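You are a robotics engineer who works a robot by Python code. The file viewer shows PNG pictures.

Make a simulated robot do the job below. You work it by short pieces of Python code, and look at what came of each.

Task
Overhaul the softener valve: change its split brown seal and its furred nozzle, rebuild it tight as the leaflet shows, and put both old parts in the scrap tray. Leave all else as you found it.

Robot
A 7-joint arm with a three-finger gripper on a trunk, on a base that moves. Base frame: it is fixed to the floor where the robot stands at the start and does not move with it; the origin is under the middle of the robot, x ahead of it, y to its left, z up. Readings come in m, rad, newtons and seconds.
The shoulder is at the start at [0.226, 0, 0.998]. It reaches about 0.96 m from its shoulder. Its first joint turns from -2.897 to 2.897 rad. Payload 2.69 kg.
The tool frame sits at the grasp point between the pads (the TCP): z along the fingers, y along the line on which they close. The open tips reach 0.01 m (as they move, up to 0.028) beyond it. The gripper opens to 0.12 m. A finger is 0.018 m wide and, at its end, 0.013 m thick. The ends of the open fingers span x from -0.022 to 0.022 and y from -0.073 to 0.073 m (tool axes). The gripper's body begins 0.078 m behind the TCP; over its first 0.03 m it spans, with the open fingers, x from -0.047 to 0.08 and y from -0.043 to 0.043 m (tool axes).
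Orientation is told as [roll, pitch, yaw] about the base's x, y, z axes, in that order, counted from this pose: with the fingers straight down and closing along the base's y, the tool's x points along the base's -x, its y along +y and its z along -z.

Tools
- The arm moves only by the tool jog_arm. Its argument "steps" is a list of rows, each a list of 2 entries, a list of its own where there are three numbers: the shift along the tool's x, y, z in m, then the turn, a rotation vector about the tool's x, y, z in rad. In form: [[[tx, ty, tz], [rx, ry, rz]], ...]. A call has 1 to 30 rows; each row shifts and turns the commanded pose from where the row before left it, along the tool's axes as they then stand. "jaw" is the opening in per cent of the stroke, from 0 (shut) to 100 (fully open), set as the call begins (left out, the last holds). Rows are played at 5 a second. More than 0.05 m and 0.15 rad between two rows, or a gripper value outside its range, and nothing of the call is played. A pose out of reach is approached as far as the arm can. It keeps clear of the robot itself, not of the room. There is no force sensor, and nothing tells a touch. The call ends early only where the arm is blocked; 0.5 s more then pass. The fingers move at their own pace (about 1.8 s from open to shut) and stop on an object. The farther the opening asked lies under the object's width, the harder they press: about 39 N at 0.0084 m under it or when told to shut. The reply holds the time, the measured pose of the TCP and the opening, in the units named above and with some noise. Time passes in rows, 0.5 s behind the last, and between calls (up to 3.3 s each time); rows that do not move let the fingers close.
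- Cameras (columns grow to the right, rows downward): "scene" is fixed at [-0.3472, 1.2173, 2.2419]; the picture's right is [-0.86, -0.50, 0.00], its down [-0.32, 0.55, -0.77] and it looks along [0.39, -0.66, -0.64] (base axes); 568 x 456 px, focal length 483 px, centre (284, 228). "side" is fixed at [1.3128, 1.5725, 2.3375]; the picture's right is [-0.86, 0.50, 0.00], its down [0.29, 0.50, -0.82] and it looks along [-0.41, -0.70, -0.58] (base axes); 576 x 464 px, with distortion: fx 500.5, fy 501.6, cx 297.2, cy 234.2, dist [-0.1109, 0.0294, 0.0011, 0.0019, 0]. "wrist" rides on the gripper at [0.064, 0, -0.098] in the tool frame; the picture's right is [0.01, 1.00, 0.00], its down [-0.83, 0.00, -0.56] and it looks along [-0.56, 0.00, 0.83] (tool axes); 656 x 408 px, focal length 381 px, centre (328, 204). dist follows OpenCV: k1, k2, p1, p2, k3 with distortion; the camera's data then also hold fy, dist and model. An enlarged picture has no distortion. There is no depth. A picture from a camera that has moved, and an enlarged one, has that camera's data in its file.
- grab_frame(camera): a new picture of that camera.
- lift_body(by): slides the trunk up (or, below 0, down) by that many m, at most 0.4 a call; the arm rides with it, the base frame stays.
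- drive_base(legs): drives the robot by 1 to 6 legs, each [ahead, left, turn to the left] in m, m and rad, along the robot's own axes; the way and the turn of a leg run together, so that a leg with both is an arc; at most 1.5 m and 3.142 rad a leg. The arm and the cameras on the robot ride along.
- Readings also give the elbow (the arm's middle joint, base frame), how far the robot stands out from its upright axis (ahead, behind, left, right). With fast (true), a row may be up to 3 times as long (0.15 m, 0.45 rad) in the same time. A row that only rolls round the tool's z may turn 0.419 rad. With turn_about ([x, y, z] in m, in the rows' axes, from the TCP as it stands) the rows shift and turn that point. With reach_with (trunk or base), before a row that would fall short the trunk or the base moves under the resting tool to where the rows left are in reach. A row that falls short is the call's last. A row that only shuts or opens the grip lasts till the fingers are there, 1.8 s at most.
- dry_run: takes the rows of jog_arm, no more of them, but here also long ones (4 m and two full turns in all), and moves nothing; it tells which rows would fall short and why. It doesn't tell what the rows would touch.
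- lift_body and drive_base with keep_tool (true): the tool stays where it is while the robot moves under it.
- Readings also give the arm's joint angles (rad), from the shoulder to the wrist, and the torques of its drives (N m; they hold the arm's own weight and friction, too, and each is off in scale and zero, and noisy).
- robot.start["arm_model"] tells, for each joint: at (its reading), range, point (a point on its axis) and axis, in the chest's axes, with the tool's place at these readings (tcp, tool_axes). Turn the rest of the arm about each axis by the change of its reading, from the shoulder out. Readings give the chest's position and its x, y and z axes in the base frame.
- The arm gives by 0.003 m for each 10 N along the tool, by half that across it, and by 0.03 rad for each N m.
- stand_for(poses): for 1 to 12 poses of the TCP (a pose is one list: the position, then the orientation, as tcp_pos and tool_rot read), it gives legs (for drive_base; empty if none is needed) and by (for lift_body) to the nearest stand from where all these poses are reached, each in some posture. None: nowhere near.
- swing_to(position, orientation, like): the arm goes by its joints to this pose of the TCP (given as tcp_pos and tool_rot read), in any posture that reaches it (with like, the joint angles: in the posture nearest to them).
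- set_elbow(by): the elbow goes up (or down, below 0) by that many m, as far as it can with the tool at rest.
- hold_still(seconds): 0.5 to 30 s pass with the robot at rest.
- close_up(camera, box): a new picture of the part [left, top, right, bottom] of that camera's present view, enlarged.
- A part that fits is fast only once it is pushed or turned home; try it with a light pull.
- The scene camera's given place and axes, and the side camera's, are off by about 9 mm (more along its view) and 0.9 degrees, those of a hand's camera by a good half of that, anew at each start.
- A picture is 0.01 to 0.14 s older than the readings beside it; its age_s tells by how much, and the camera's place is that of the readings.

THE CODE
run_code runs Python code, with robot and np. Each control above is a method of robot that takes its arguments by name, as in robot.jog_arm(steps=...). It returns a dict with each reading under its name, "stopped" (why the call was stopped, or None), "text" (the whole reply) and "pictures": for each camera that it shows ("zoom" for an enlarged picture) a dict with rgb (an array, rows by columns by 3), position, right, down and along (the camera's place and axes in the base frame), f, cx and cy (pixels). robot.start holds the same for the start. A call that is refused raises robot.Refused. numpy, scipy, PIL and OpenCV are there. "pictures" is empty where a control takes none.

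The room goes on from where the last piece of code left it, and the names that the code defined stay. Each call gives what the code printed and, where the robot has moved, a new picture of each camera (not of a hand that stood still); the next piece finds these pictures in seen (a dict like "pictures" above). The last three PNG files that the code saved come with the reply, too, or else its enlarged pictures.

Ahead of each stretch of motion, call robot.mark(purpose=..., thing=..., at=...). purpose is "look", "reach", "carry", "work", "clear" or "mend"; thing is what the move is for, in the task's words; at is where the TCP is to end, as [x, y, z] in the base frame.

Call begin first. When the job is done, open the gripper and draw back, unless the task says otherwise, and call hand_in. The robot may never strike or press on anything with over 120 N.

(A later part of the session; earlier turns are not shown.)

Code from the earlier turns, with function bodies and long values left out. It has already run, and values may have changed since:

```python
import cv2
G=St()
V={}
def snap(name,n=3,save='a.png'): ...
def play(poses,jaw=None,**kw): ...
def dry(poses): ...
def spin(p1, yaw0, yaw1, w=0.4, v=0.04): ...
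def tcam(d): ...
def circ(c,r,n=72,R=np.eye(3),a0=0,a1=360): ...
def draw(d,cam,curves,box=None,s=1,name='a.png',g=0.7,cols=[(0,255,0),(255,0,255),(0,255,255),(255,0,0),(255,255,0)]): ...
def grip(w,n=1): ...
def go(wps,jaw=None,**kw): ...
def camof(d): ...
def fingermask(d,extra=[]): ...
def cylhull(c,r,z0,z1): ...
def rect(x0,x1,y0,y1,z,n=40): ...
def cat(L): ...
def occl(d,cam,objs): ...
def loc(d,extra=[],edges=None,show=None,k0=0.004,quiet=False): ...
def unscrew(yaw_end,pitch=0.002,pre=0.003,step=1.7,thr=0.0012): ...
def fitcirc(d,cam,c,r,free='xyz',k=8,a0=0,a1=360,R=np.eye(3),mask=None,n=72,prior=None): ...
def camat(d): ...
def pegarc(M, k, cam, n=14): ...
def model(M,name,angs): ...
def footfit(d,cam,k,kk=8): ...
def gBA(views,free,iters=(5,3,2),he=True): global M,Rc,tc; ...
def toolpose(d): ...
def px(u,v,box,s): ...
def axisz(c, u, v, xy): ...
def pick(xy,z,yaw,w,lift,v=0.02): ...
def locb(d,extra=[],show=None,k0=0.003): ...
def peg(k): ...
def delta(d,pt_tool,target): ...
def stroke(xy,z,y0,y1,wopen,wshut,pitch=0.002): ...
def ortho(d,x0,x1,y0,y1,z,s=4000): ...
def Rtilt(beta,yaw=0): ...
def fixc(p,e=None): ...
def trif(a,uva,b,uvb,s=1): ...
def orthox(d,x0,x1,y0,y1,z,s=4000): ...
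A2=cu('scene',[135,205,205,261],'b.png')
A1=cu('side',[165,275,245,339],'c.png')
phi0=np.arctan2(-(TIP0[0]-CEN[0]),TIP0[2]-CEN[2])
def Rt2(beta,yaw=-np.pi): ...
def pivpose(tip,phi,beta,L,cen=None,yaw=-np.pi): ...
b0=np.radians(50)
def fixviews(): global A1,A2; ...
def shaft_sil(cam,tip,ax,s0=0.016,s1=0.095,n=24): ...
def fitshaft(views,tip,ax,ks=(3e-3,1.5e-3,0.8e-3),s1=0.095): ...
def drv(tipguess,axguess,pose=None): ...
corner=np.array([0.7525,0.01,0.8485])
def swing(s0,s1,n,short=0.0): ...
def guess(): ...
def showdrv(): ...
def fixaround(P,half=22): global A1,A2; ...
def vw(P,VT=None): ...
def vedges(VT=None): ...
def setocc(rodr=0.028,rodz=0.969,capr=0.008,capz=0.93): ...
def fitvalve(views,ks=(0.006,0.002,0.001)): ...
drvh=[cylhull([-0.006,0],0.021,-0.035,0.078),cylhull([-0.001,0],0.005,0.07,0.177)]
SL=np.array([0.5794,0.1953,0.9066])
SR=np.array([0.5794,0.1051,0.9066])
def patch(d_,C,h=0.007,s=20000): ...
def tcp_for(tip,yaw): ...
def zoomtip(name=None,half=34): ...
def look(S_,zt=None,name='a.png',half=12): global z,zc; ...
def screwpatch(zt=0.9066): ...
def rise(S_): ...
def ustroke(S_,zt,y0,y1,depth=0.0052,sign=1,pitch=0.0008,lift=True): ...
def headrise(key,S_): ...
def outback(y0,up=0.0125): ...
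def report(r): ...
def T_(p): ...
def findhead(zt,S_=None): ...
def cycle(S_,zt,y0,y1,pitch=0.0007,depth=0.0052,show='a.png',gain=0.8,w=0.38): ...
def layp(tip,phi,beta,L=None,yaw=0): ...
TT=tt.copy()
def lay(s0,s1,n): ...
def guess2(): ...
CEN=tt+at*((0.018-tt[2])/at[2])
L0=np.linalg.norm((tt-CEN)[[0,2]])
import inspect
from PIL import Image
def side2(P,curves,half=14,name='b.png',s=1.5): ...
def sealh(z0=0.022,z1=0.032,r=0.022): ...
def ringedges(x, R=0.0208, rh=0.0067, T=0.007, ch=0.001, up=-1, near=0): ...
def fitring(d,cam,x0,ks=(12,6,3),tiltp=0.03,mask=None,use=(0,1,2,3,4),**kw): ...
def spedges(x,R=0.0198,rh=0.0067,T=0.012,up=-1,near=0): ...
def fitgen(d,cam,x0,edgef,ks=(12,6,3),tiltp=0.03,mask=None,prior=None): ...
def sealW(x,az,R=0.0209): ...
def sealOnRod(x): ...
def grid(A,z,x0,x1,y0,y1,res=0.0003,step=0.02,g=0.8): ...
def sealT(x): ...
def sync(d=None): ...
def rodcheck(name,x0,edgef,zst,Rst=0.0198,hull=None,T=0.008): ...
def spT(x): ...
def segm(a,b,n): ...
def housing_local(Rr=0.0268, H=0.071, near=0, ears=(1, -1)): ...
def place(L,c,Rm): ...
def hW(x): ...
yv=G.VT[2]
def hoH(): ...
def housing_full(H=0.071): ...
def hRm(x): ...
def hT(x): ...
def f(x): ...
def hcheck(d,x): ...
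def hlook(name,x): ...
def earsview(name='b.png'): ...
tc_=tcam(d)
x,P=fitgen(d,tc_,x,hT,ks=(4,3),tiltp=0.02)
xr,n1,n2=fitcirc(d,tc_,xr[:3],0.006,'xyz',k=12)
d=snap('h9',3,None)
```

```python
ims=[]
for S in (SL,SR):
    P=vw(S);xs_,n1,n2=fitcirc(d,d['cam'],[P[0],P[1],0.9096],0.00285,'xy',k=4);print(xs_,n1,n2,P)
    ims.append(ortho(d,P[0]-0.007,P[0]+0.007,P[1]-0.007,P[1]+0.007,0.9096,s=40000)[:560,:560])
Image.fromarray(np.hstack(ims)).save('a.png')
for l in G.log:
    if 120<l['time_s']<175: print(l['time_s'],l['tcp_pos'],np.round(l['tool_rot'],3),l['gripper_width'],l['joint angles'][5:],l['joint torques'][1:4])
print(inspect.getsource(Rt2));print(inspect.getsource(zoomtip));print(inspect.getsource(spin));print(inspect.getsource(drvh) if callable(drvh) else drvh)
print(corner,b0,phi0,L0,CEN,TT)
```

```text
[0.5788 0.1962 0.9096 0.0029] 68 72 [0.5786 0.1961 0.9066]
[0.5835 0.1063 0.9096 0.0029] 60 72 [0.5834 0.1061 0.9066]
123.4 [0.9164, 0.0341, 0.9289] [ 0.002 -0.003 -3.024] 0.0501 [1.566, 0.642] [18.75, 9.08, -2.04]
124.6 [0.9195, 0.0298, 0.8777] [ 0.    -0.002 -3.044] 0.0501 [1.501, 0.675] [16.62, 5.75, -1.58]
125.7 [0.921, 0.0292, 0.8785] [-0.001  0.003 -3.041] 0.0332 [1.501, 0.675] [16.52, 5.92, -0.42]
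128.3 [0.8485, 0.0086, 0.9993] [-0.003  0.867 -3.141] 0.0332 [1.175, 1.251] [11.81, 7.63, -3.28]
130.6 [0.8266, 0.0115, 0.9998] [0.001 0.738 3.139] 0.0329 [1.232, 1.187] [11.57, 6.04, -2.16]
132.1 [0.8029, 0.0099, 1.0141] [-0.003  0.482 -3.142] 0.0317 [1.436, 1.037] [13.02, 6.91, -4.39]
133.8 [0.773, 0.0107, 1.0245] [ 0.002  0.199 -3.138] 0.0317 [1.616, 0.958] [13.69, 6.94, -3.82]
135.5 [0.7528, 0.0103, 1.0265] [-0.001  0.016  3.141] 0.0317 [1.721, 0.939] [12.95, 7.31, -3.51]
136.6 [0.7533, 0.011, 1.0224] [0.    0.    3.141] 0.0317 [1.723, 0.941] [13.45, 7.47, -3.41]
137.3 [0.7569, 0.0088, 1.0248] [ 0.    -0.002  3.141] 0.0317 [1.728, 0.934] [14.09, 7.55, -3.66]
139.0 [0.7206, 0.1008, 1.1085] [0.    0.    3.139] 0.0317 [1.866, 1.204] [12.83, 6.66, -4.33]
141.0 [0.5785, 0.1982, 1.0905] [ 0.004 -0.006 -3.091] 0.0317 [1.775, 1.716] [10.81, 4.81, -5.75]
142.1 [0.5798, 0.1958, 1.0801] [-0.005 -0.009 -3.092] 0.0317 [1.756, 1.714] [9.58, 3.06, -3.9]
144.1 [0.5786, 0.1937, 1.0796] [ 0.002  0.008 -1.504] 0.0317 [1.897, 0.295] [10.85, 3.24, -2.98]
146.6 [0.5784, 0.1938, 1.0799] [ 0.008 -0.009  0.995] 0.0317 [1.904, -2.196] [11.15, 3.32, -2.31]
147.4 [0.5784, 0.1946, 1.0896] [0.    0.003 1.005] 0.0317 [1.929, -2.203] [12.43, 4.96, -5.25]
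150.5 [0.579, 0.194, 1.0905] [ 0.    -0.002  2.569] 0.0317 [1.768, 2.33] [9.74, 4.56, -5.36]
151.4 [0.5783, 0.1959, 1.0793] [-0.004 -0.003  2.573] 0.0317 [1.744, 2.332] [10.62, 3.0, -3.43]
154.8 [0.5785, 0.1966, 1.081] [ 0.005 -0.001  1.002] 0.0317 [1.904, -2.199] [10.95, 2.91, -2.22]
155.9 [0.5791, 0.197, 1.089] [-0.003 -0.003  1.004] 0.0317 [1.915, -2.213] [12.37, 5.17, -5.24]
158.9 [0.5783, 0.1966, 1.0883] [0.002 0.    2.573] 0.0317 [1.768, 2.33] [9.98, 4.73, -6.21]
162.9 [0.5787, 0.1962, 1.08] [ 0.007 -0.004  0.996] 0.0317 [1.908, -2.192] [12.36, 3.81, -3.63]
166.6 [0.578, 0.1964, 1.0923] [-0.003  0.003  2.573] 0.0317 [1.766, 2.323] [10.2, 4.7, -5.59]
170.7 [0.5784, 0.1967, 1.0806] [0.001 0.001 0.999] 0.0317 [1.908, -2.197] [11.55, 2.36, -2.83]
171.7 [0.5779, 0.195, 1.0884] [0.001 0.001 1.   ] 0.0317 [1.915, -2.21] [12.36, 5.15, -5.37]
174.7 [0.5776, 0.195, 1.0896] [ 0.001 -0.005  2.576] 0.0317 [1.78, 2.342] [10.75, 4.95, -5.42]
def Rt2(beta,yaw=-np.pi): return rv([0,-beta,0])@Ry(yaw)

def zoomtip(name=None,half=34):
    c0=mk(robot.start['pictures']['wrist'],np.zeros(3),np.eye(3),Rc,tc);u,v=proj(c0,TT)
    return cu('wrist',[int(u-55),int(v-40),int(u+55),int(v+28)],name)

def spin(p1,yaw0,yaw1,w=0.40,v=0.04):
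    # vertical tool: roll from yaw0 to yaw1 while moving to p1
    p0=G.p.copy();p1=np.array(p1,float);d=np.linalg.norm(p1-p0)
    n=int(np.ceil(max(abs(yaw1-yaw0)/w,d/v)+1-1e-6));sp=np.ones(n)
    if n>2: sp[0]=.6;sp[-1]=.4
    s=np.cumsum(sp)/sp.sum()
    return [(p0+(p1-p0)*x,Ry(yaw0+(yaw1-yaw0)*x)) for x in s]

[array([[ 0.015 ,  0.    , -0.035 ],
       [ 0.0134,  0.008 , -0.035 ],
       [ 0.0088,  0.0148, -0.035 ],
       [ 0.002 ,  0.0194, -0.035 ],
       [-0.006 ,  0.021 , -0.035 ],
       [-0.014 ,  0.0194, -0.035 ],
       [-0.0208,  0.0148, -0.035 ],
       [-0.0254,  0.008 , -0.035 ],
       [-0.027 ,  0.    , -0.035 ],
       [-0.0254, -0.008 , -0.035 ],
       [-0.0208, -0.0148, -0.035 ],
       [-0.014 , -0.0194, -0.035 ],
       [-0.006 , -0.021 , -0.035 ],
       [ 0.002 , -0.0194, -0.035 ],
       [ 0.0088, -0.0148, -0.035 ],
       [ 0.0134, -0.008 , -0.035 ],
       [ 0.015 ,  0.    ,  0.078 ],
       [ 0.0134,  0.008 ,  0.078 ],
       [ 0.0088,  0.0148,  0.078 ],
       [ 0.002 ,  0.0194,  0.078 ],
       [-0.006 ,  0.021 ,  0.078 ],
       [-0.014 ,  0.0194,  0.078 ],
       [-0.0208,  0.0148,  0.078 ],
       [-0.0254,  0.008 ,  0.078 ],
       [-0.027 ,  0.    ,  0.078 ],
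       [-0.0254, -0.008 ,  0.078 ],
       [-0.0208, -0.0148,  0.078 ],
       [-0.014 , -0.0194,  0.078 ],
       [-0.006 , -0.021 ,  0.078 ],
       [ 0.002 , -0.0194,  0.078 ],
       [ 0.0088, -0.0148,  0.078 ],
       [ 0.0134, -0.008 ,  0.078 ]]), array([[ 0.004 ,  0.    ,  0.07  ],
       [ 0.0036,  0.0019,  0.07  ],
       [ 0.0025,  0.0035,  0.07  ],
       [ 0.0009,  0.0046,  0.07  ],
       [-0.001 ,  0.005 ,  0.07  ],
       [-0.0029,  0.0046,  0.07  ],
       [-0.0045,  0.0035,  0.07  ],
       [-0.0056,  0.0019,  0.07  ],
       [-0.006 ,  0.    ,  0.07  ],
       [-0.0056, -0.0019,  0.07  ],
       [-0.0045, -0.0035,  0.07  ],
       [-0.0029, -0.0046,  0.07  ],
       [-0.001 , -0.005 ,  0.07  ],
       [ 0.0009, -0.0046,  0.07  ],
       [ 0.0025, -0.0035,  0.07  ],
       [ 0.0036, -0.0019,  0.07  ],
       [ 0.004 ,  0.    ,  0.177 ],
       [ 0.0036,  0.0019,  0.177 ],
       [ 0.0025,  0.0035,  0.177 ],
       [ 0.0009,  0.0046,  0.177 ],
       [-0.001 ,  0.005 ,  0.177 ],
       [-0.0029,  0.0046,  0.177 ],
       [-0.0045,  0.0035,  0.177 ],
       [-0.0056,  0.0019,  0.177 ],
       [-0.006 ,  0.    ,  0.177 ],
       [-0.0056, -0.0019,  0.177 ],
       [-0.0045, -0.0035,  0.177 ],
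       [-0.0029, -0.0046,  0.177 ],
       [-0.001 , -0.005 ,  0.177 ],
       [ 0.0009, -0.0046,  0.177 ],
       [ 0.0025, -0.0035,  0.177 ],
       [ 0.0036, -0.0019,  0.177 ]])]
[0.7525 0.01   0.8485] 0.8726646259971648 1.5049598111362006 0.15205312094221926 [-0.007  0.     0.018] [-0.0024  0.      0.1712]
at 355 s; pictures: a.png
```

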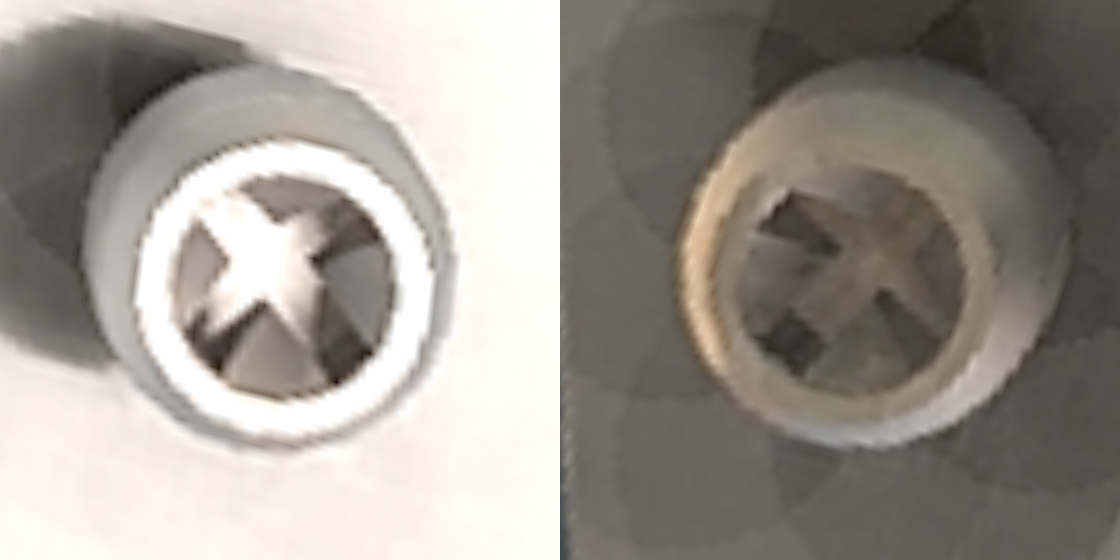

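```python
fixaround(np.array([0.86,0.01,0.86]),half=30)
t,a,sh,n=fitshaft([(A1,fixc(A1)),(A2,fixc(A2))],[0.757,0.012,0.855],[1,-0.01,0.04]);print(t,a,sh,n,np.arctan2(a[1],a[0]))
t2,a2,sh,n=fitshaft([(A1,fixc(A1)),(A2,fixc(A2)),(d,d['cam'])],t,a);print(t2,a2,sh,n,np.arctan2(a2[1],a2[0]))
Image.fromarray(np.vstack([grid(A,0.862,0.74,1.0,-0.03,0.11,res=0.0002).transpose(1,0,2)[:, ::-1] for A in (A1,A2)])).save('b.png')
Image.fromarray(np.hstack([draw(A,fixc(A),[shaft_sil(fixc(A),t2,a2)[0],t2,t2+a2*0.167,t2+a2*0.205],s=1.5,name=None)[:684] for A in(A1,A2)])).save('a.png')
```

```text
[0.7571 0.0378 0.8808] [ 0.8492 -0.3694 -0.3774] [ 1.5 -4.8] 31 -0.41035845492553735
[0.755  0.0401 0.8831] [ 0.8186 -0.3989 -0.4133] [ 2.8 -7.  -6.2] 36 -0.45343895850273014
at 355 s; pictures: b.png, a.png
```

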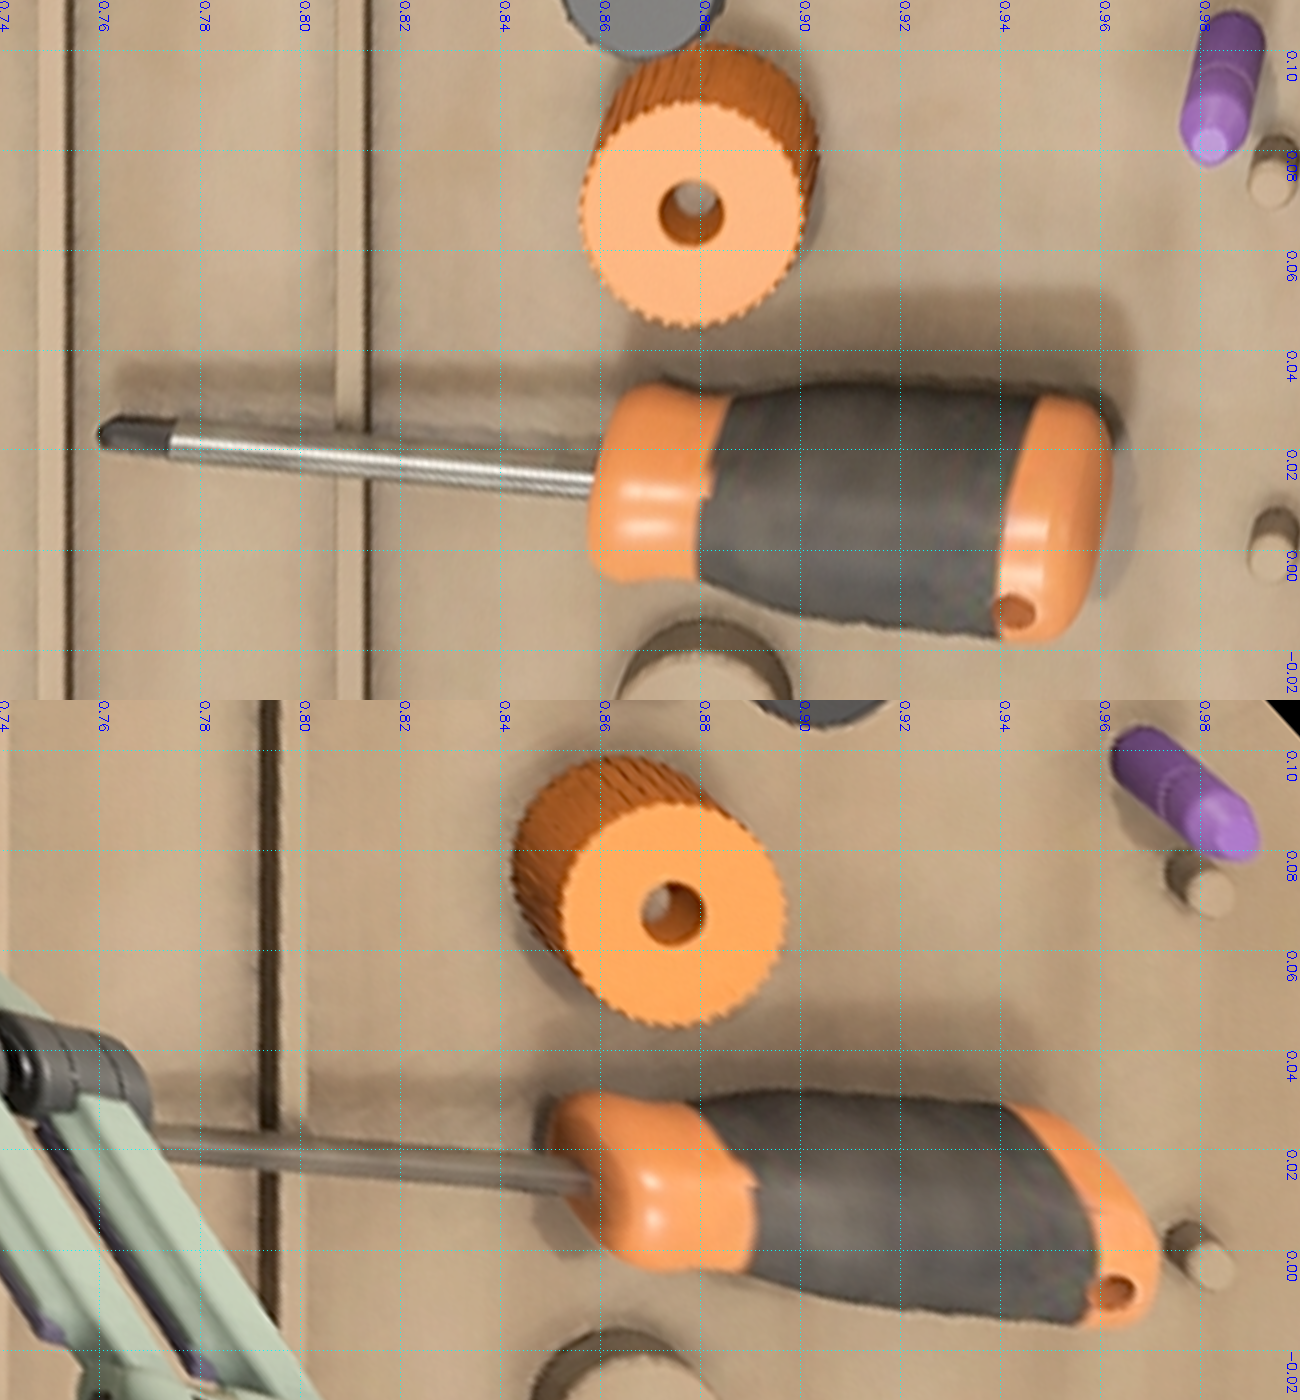

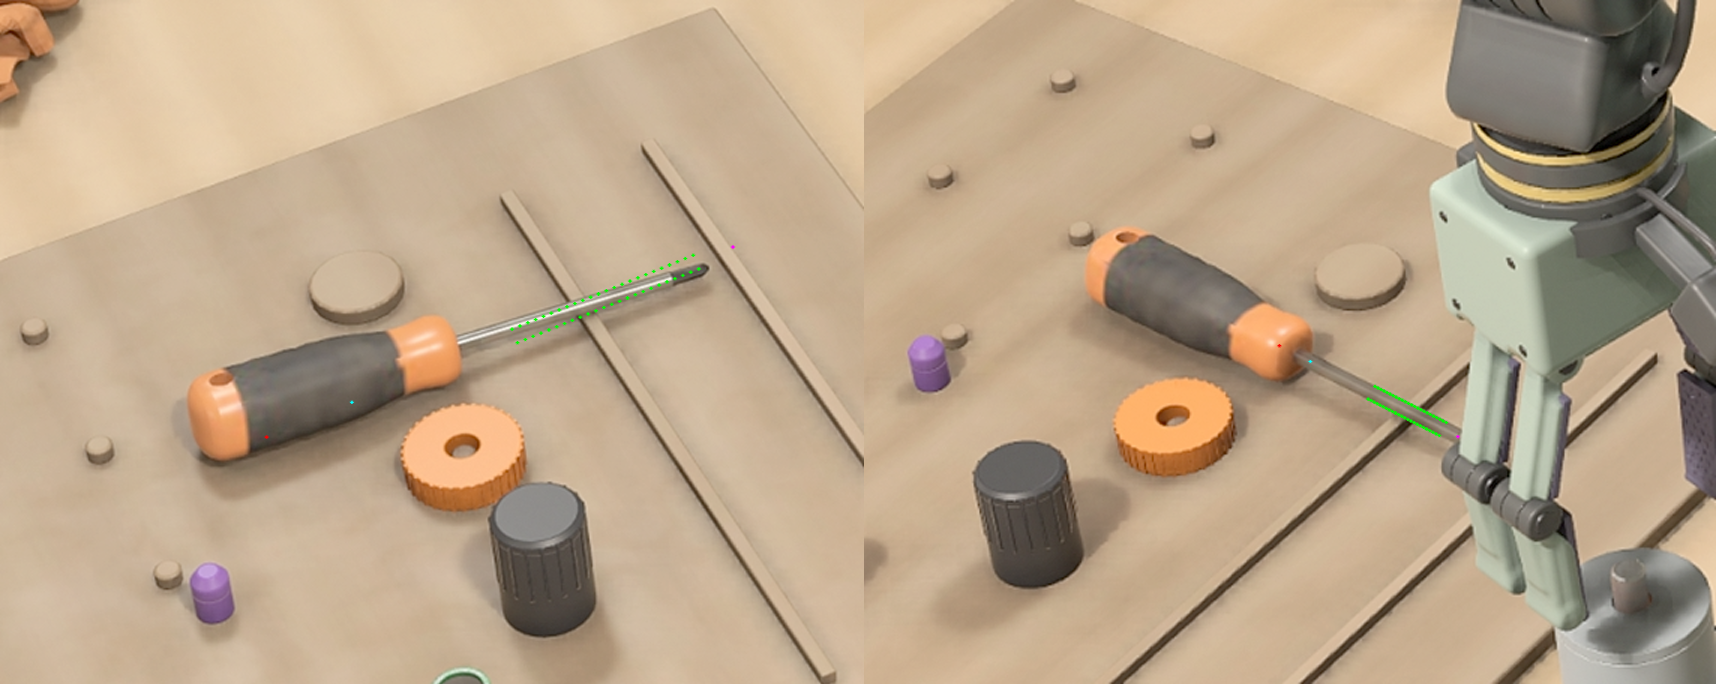

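```python
robot.mark(purpose='reach',thing='screwdriver',at=[0.922,0.009,0.877])
go([([0.66,0.118,1.03],-0.9),([0.90,0.018,0.975],-2.95),([0.922,0.009,0.925],-np.pi,0.025)],v=0.045,w=0.145,jaw=0.05)
dd=snap('dr0',3,None);cam=camof(dd)
fixaround(np.array([0.86,0.01,0.86]),half=30)
t2,a2,sh,n=fitshaft([(A1,fixc(A1)),(A2,fixc(A2)),(dd,cam),(V['h9'],V['h9']['cam'])],[0.757,0.0135,0.852],[1,-0.025,0.065],ks=(2e-3,1.2e-3,0.8e-3));print(t2,a2,sh,n,np.arctan2(a2[1],a2[0]))
draw(dd,cam,[shaft_sil(cam,t2,a2)[0],t2+np.linspace(0,0.205,42)[:,None]*a2],name='a.png');print(dd['tp'][0])
Image.fromarray(np.hstack([draw(A,fixc(A),[shaft_sil(fixc(A),t2,a2)[0],t2,t2+a2*0.167,t2+a2*0.205],s=1.5,name=None)[:684] for A in(A1,A2)])).save('b.png')
```

```text
t 360.3 tcp [0.9231, 0.0116, 0.9223] w 0.0505 err [ 1.1  2.6 -2.7] [-1  4  1] q6,7 [1.567, 0.71] tq [19.47, 8.86, -2.62, -0.02, -0.07, 0.01] 
[0.7519 0.0152 0.8517] [ 0.9975 -0.034   0.0614] [-7.6 -6.8 -6.6  0.3] 64 -0.03406134657183158
[0.9234 0.0119 0.922 ]
at 360 s; pictures: scene, wrist, side, a.png, b.png
```

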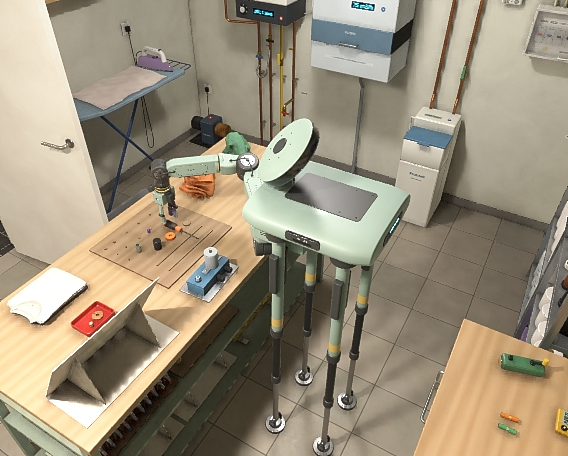

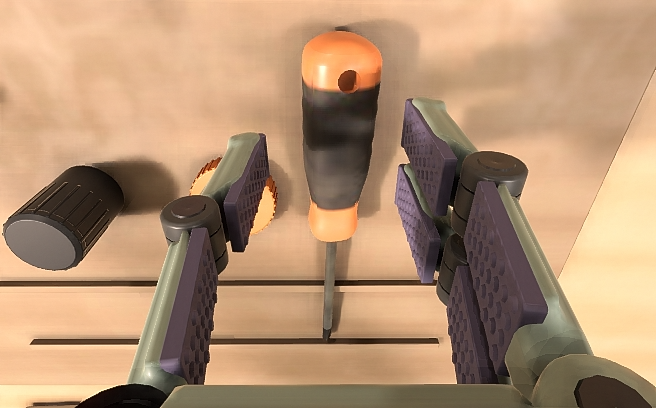

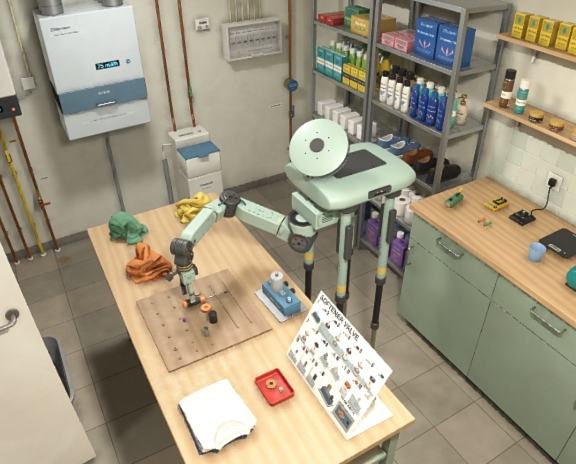

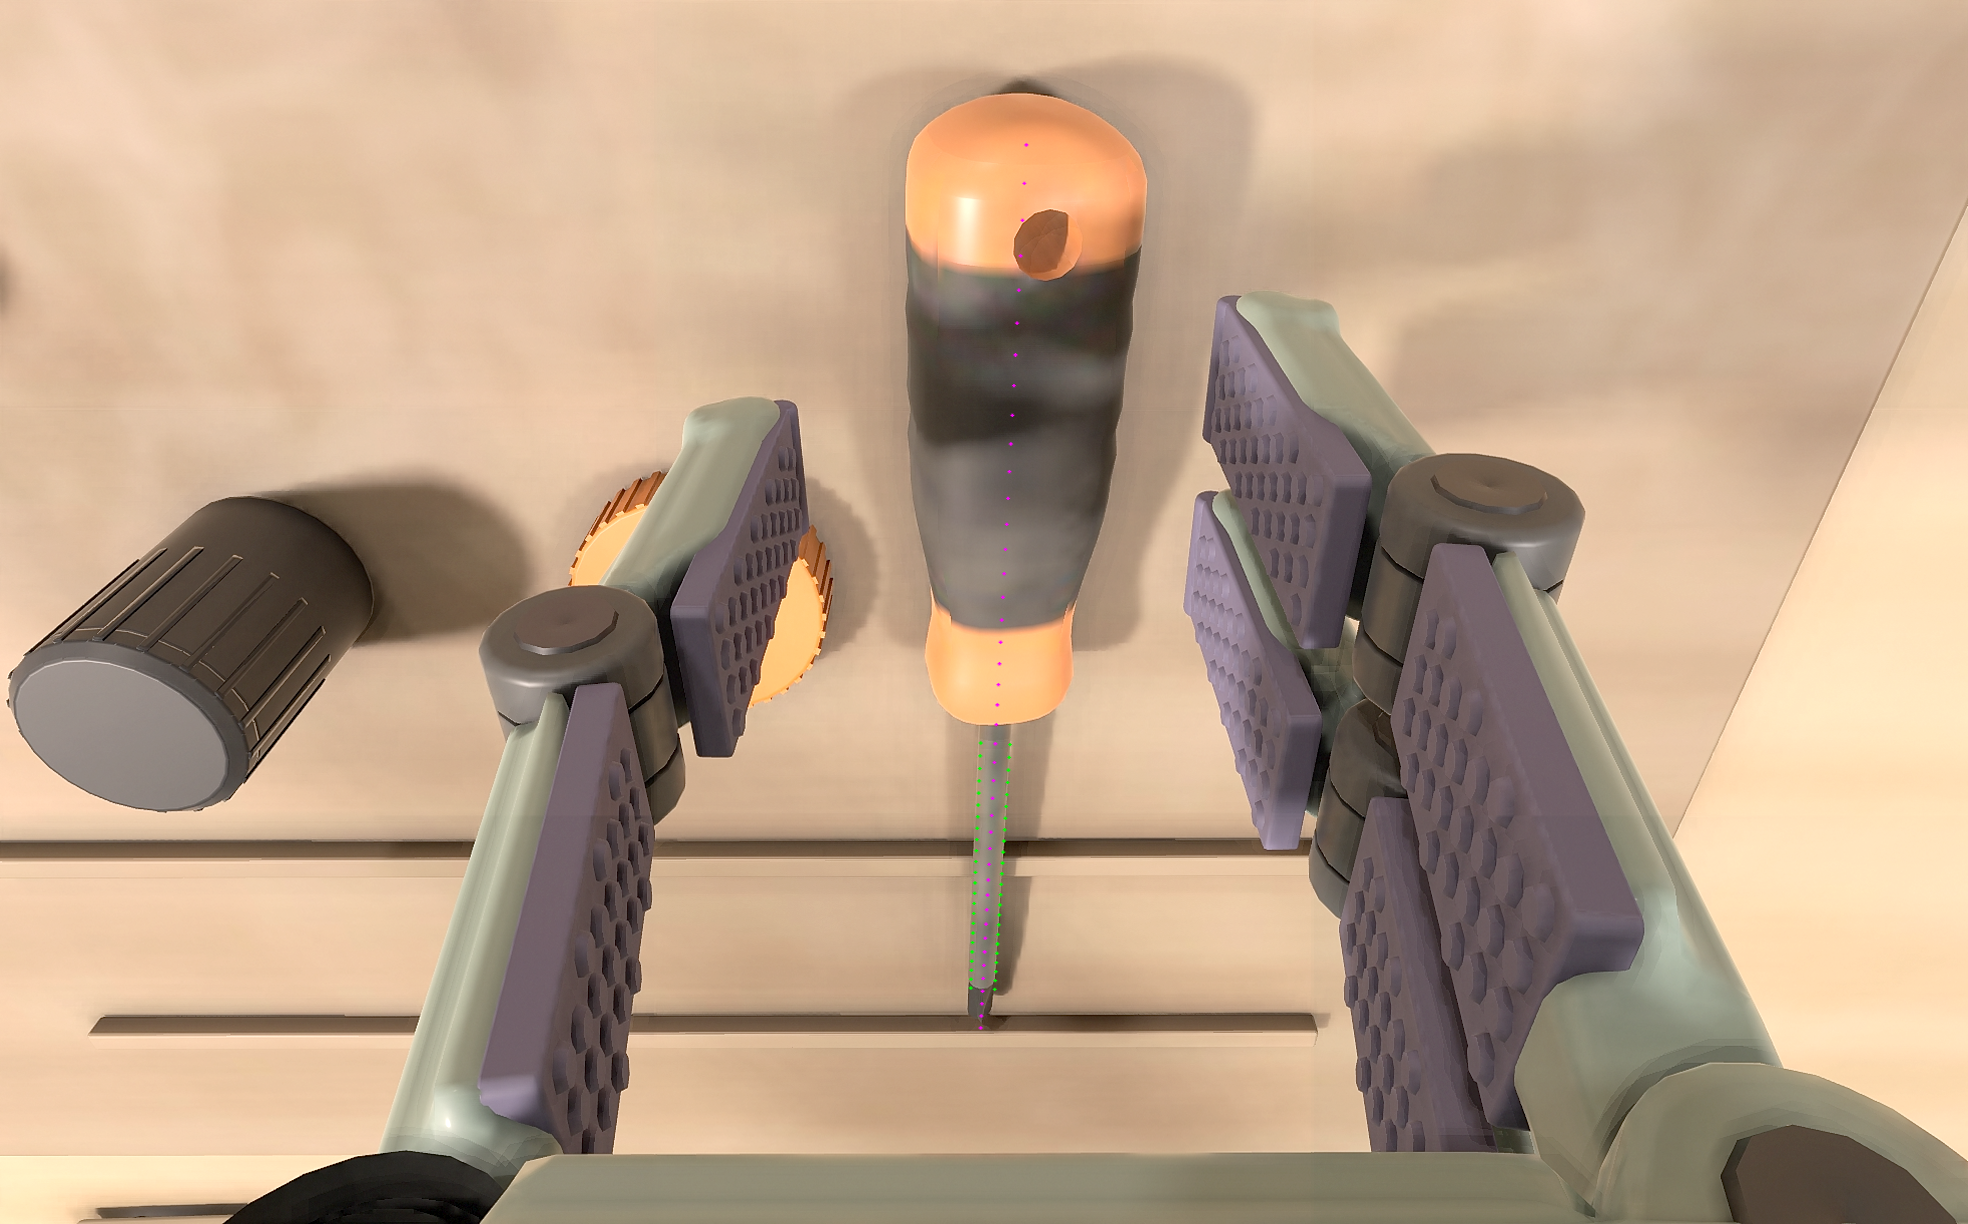

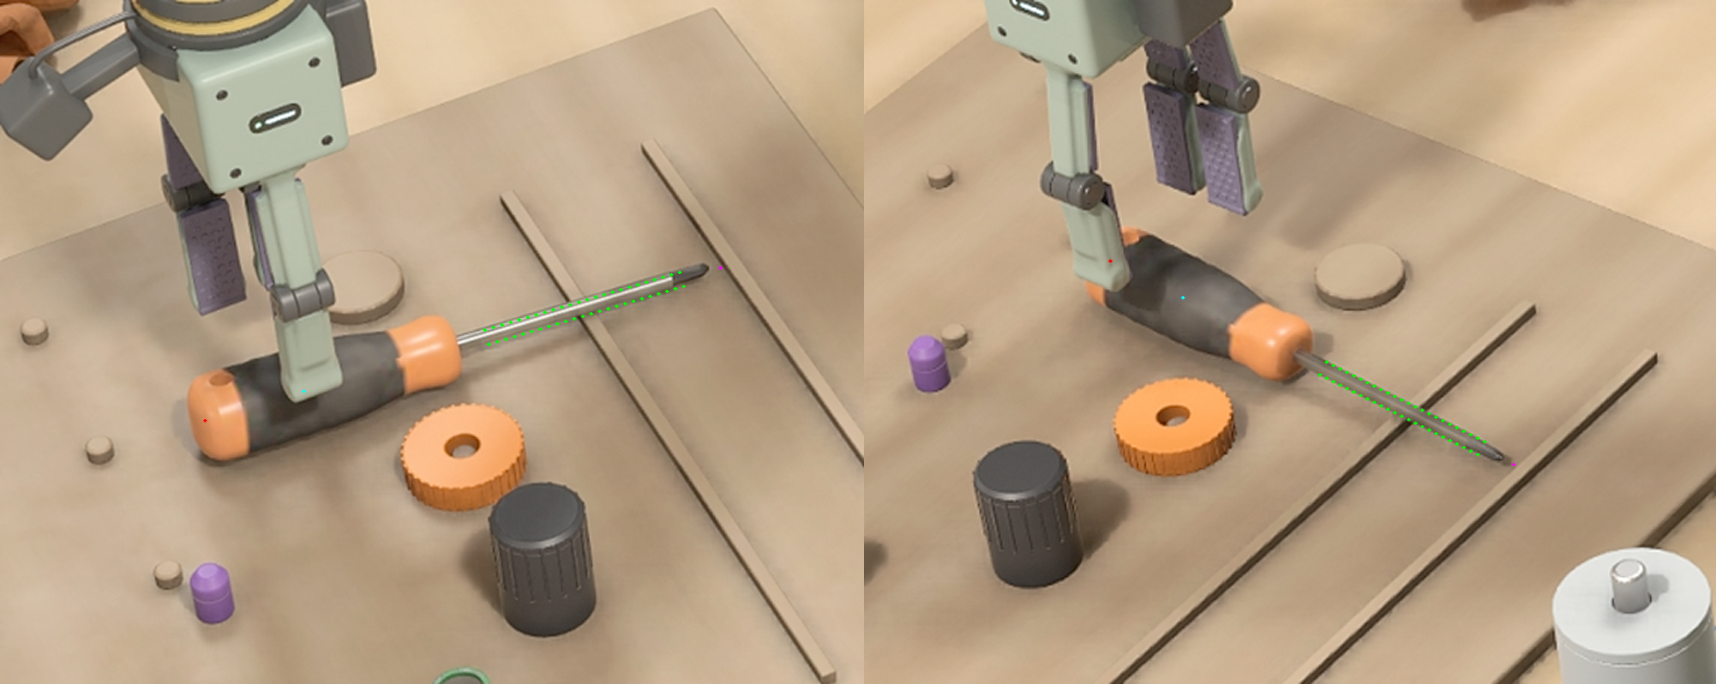

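```python
yd=-np.pi-0.034
G.p=G.p+[0.001,0.002,-0.002]
go([([0.922,0.0097,0.895],yd,0.015),([0.922,0.0097,0.8765],yd,0.008)])
grip(0.0295)
dd=snap('dr1',3,None);cam=camof(dd)
fixaround(np.array([0.86,0.01,0.86]),half=30)
t,a,sh,n=fitshaft([(A1,fixc(A1)),(A2,fixc(A2)),(dd,cam)],[0.757,0.015,0.852],a2,ks=(2e-3,1.2e-3,0.8e-3));print(t,a,sh,n,np.arctan2(a[1],a[0]))
draw(dd,cam,[shaft_sil(cam,t,a)[0],t+np.linspace(0,0.205,42)[:,None]*a],name='a.png');print(dd['tp'][0])
Image.fromarray(np.hstack([draw(A,fixc(A),[shaft_sil(fixc(A),t,a)[0],t],s=1.5,name=None)[:684] for A in(A1,A2)])).save('b.png')
```

```text
t 361.8 tcp [0.923, 0.0099, 0.8789] w 0.0505 err [1.  0.2 2.4] [-1  6  7] q6,7 [1.503, 0.752] tq [19.7, 8.2, -1.44, -0.04, -0.03, -0.02] 
t 362.5 tcp [0.9217, 0.0084, 0.8781] w 0.0336 err [-0.3 -1.3  1.6] [-3  4  7] q6,7 [1.501, 0.752] tq [18.56, 8.15, -1.44, -0.06, -0.26, -0.1] 
[0.754  0.0153 0.8511] [ 0.9979 -0.0428  0.0477] [ 0.7 -3.6 -6.3] 45 -0.042844303801340196
[0.9217 0.0087 0.878 ]
at 363 s; pictures: scene, wrist, side, a.png, b.png
```

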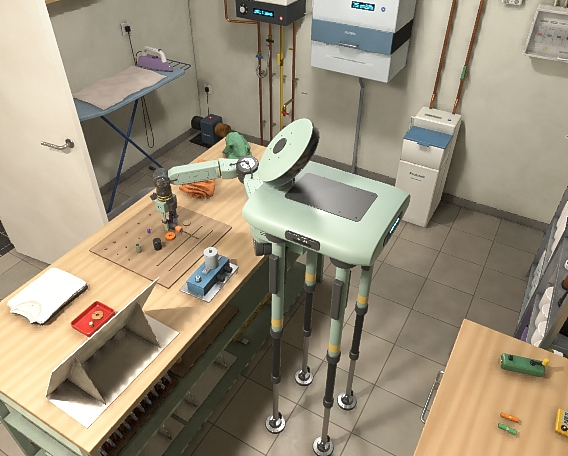

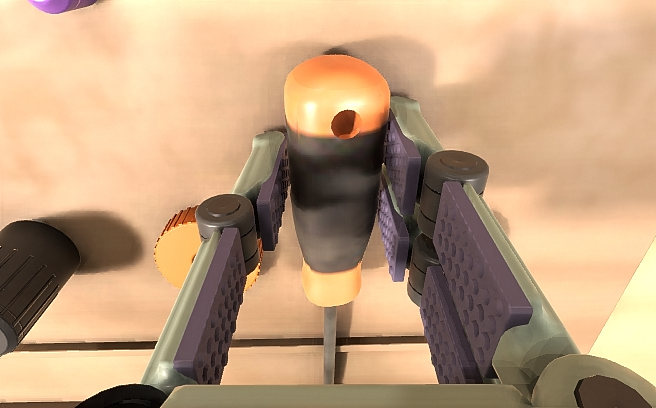

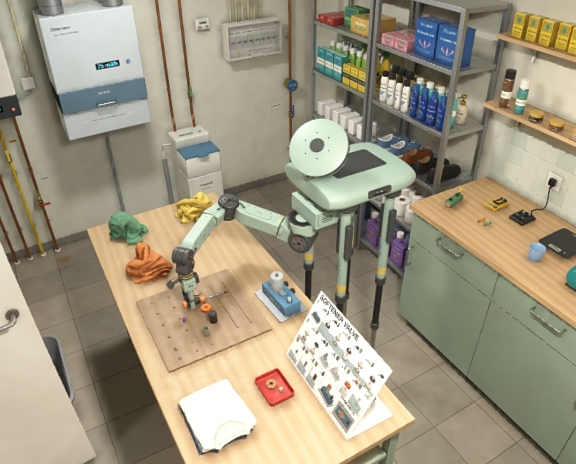

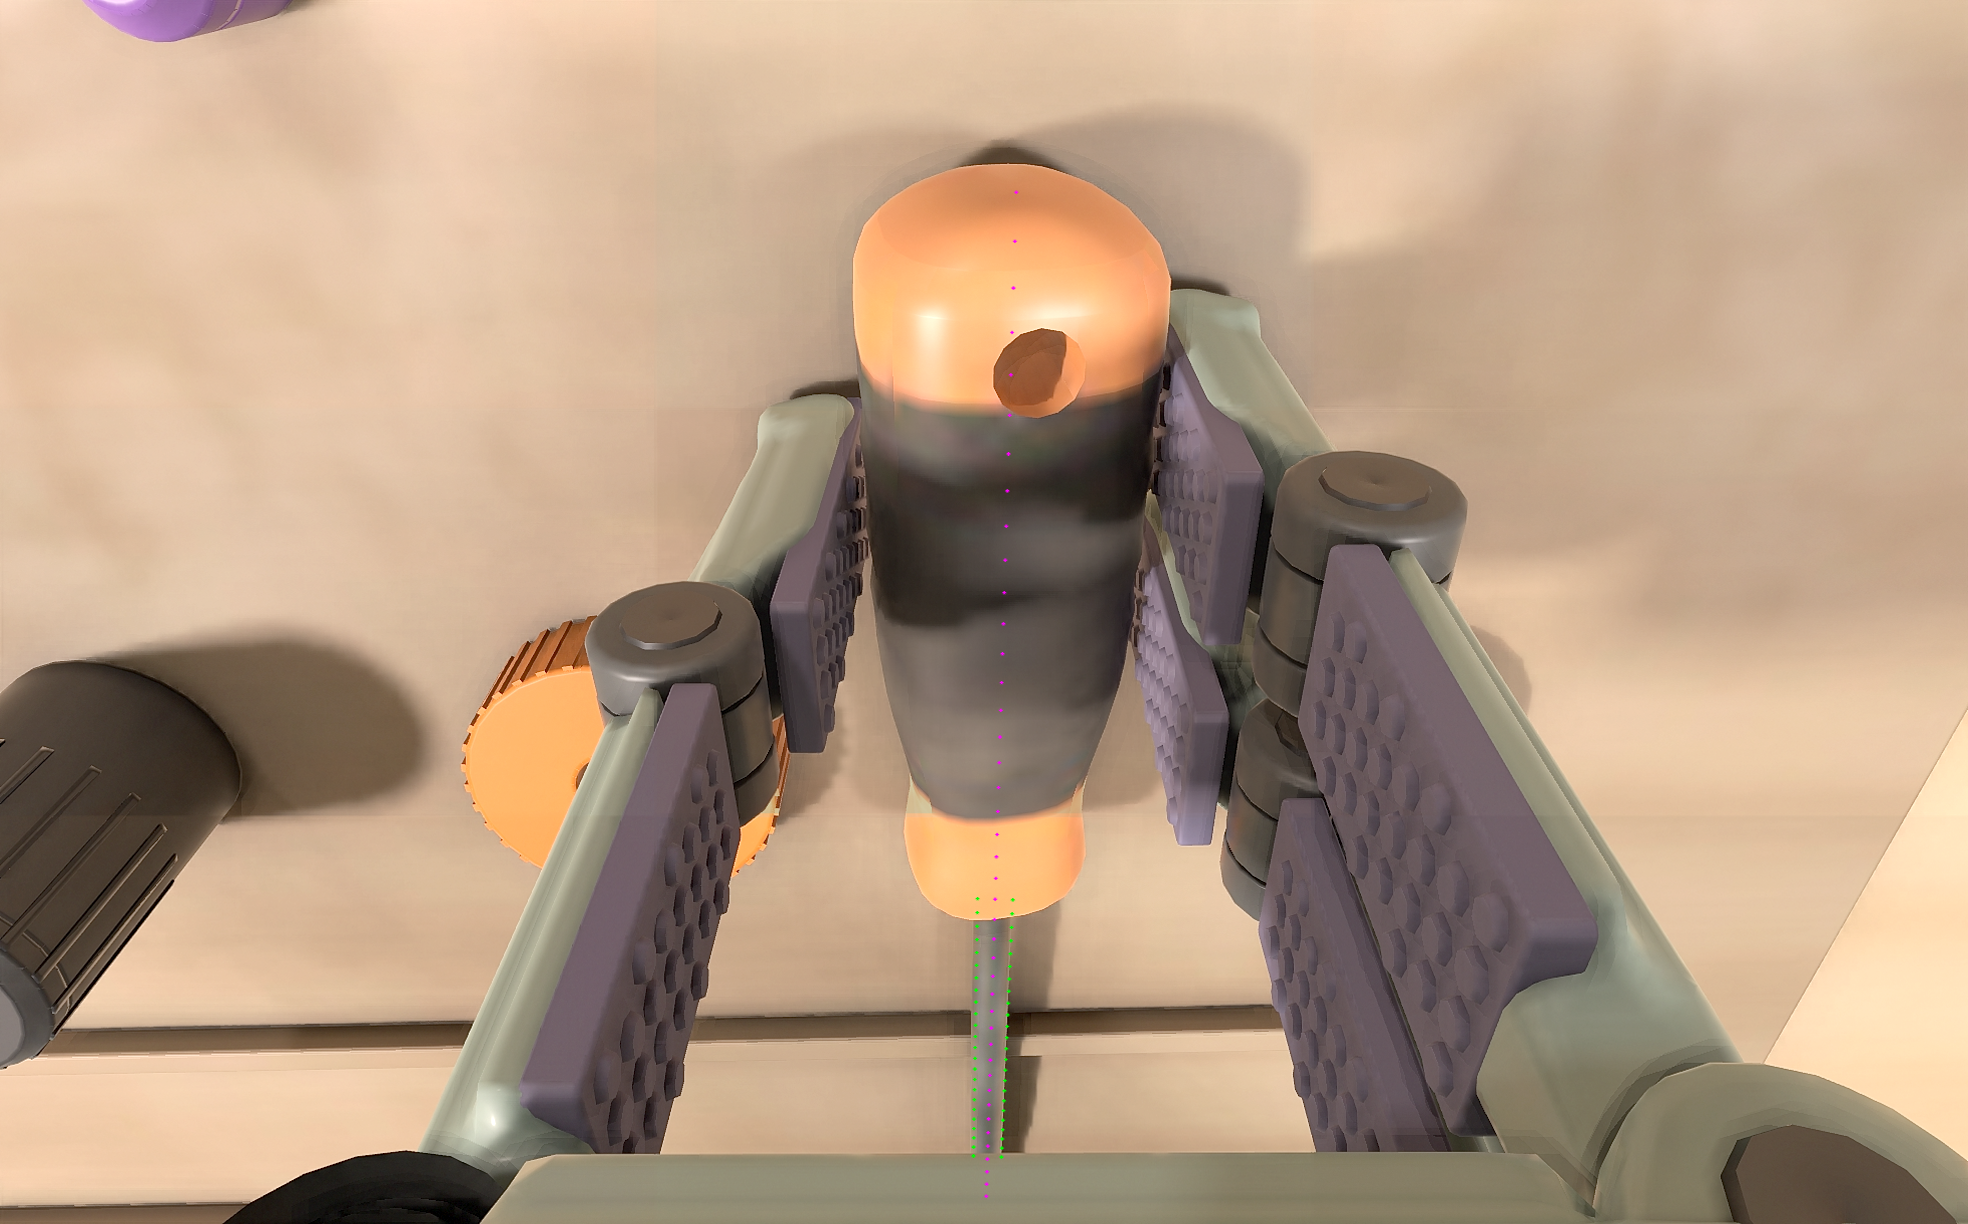

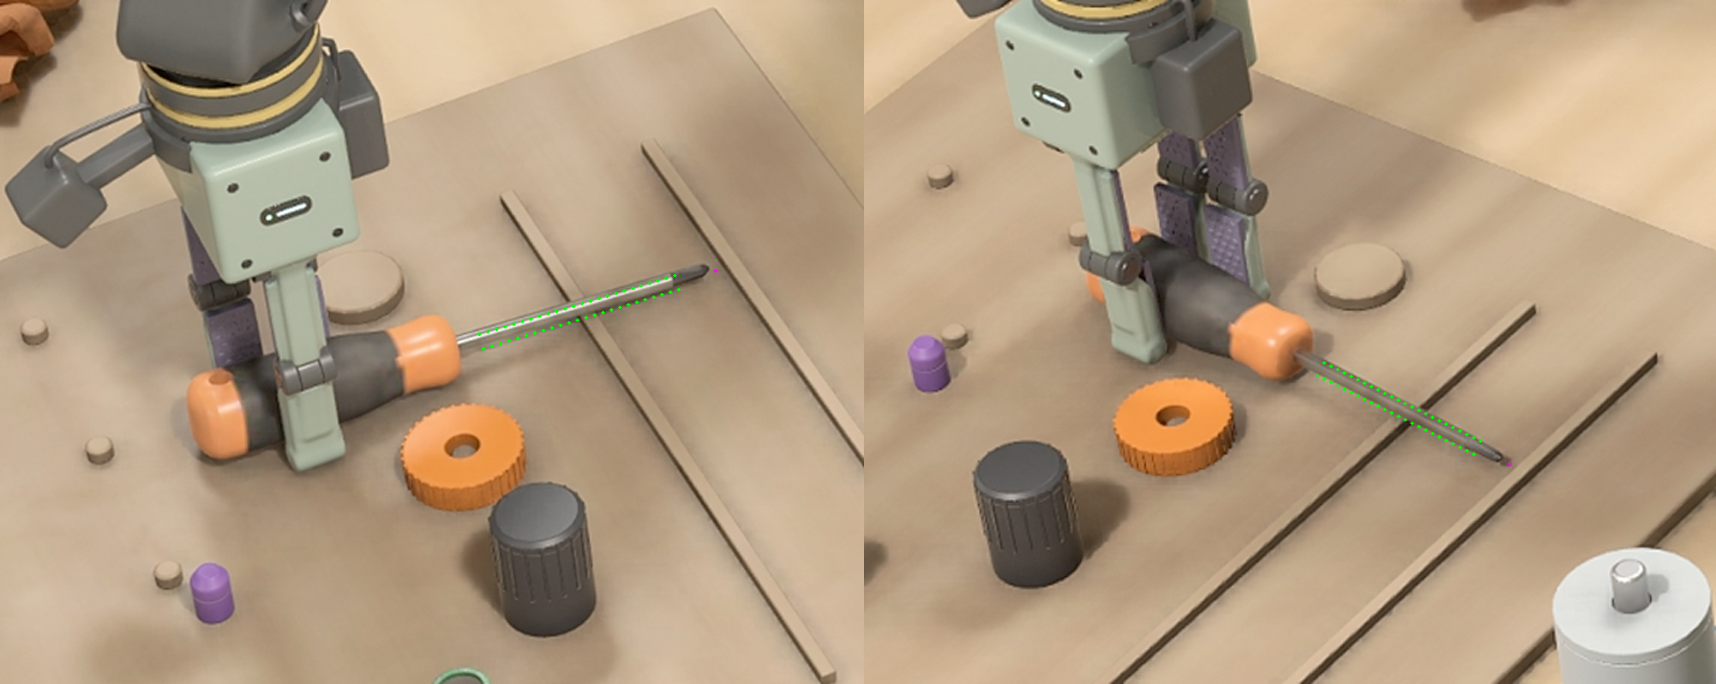

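```python
CEN=np.array([0.002,0,0.0135]);L0=0.1673;phi0=np.radians(85.7);b0=np.radians(50);corner=np.array([0.7525,0.01,0.8485])
G.p=G.p+[-0.0003,-0.001,0.0005]
tipA=G.p+G.R@(CEN+L0*np.array([-np.sin(phi0),0,np.cos(phi0)]));print(tipA)
tipB=np.array([0.762,0.01,0.857])
ps=[]
ss=np.array([0.02,0.07,0.15,0.26,0.39,0.52,0.65,0.77,0.87,0.95,1.0])
for s in ss:
    tp=tipA+(tipB-tipA)*s+np.array([0,0,0.008*np.sin(np.pi*min(1,s*1.0))**0.5 if s<1 else 0])
    ps.append(pivpose(tp,phi0,b0*s,L0,yaw=yd+(-np.pi-yd)*s))
dry(ps)
robot.mark(purpose='work',thing='screwdriver',at=[float(v) for v in pivpose(corner,0,0,L0)[0]])
play(ps);G.yaw=-np.pi
fixviews();dd=snap('dr2',2,None);camof(dd)
t,a,tt,at=drv(tipB,G.p+G.R@CEN-tipB,dd['tp']);showdrv()
Image.fromarray(np.hstack([cv2.resize(V[k]['rgb'],(984,612)) for k in('d7','dr2')])).save('b.png')
```

```text
[0.757  0.0143 0.851 ]
every row is in reach
t 365.2 tcp [0.8477, 0.0111, 1.0015] w 0.0332 err [-0.3  1.1  1.5] [-1  7  7] q6,7 [1.166, 1.244] tq [12.78, 7.73, -4.11, -1.32, -0.48, -0.13] 
tip [0.7574 0.0132 0.8581] [-1.2 -2.4] 47 | tool tip [-0.1675 -0.0028  0.0236] phi 87.1 grip point [-0.0005  0.0012  0.0152]
at 365 s; pictures: scene, wrist, side, a.png, b.png
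```

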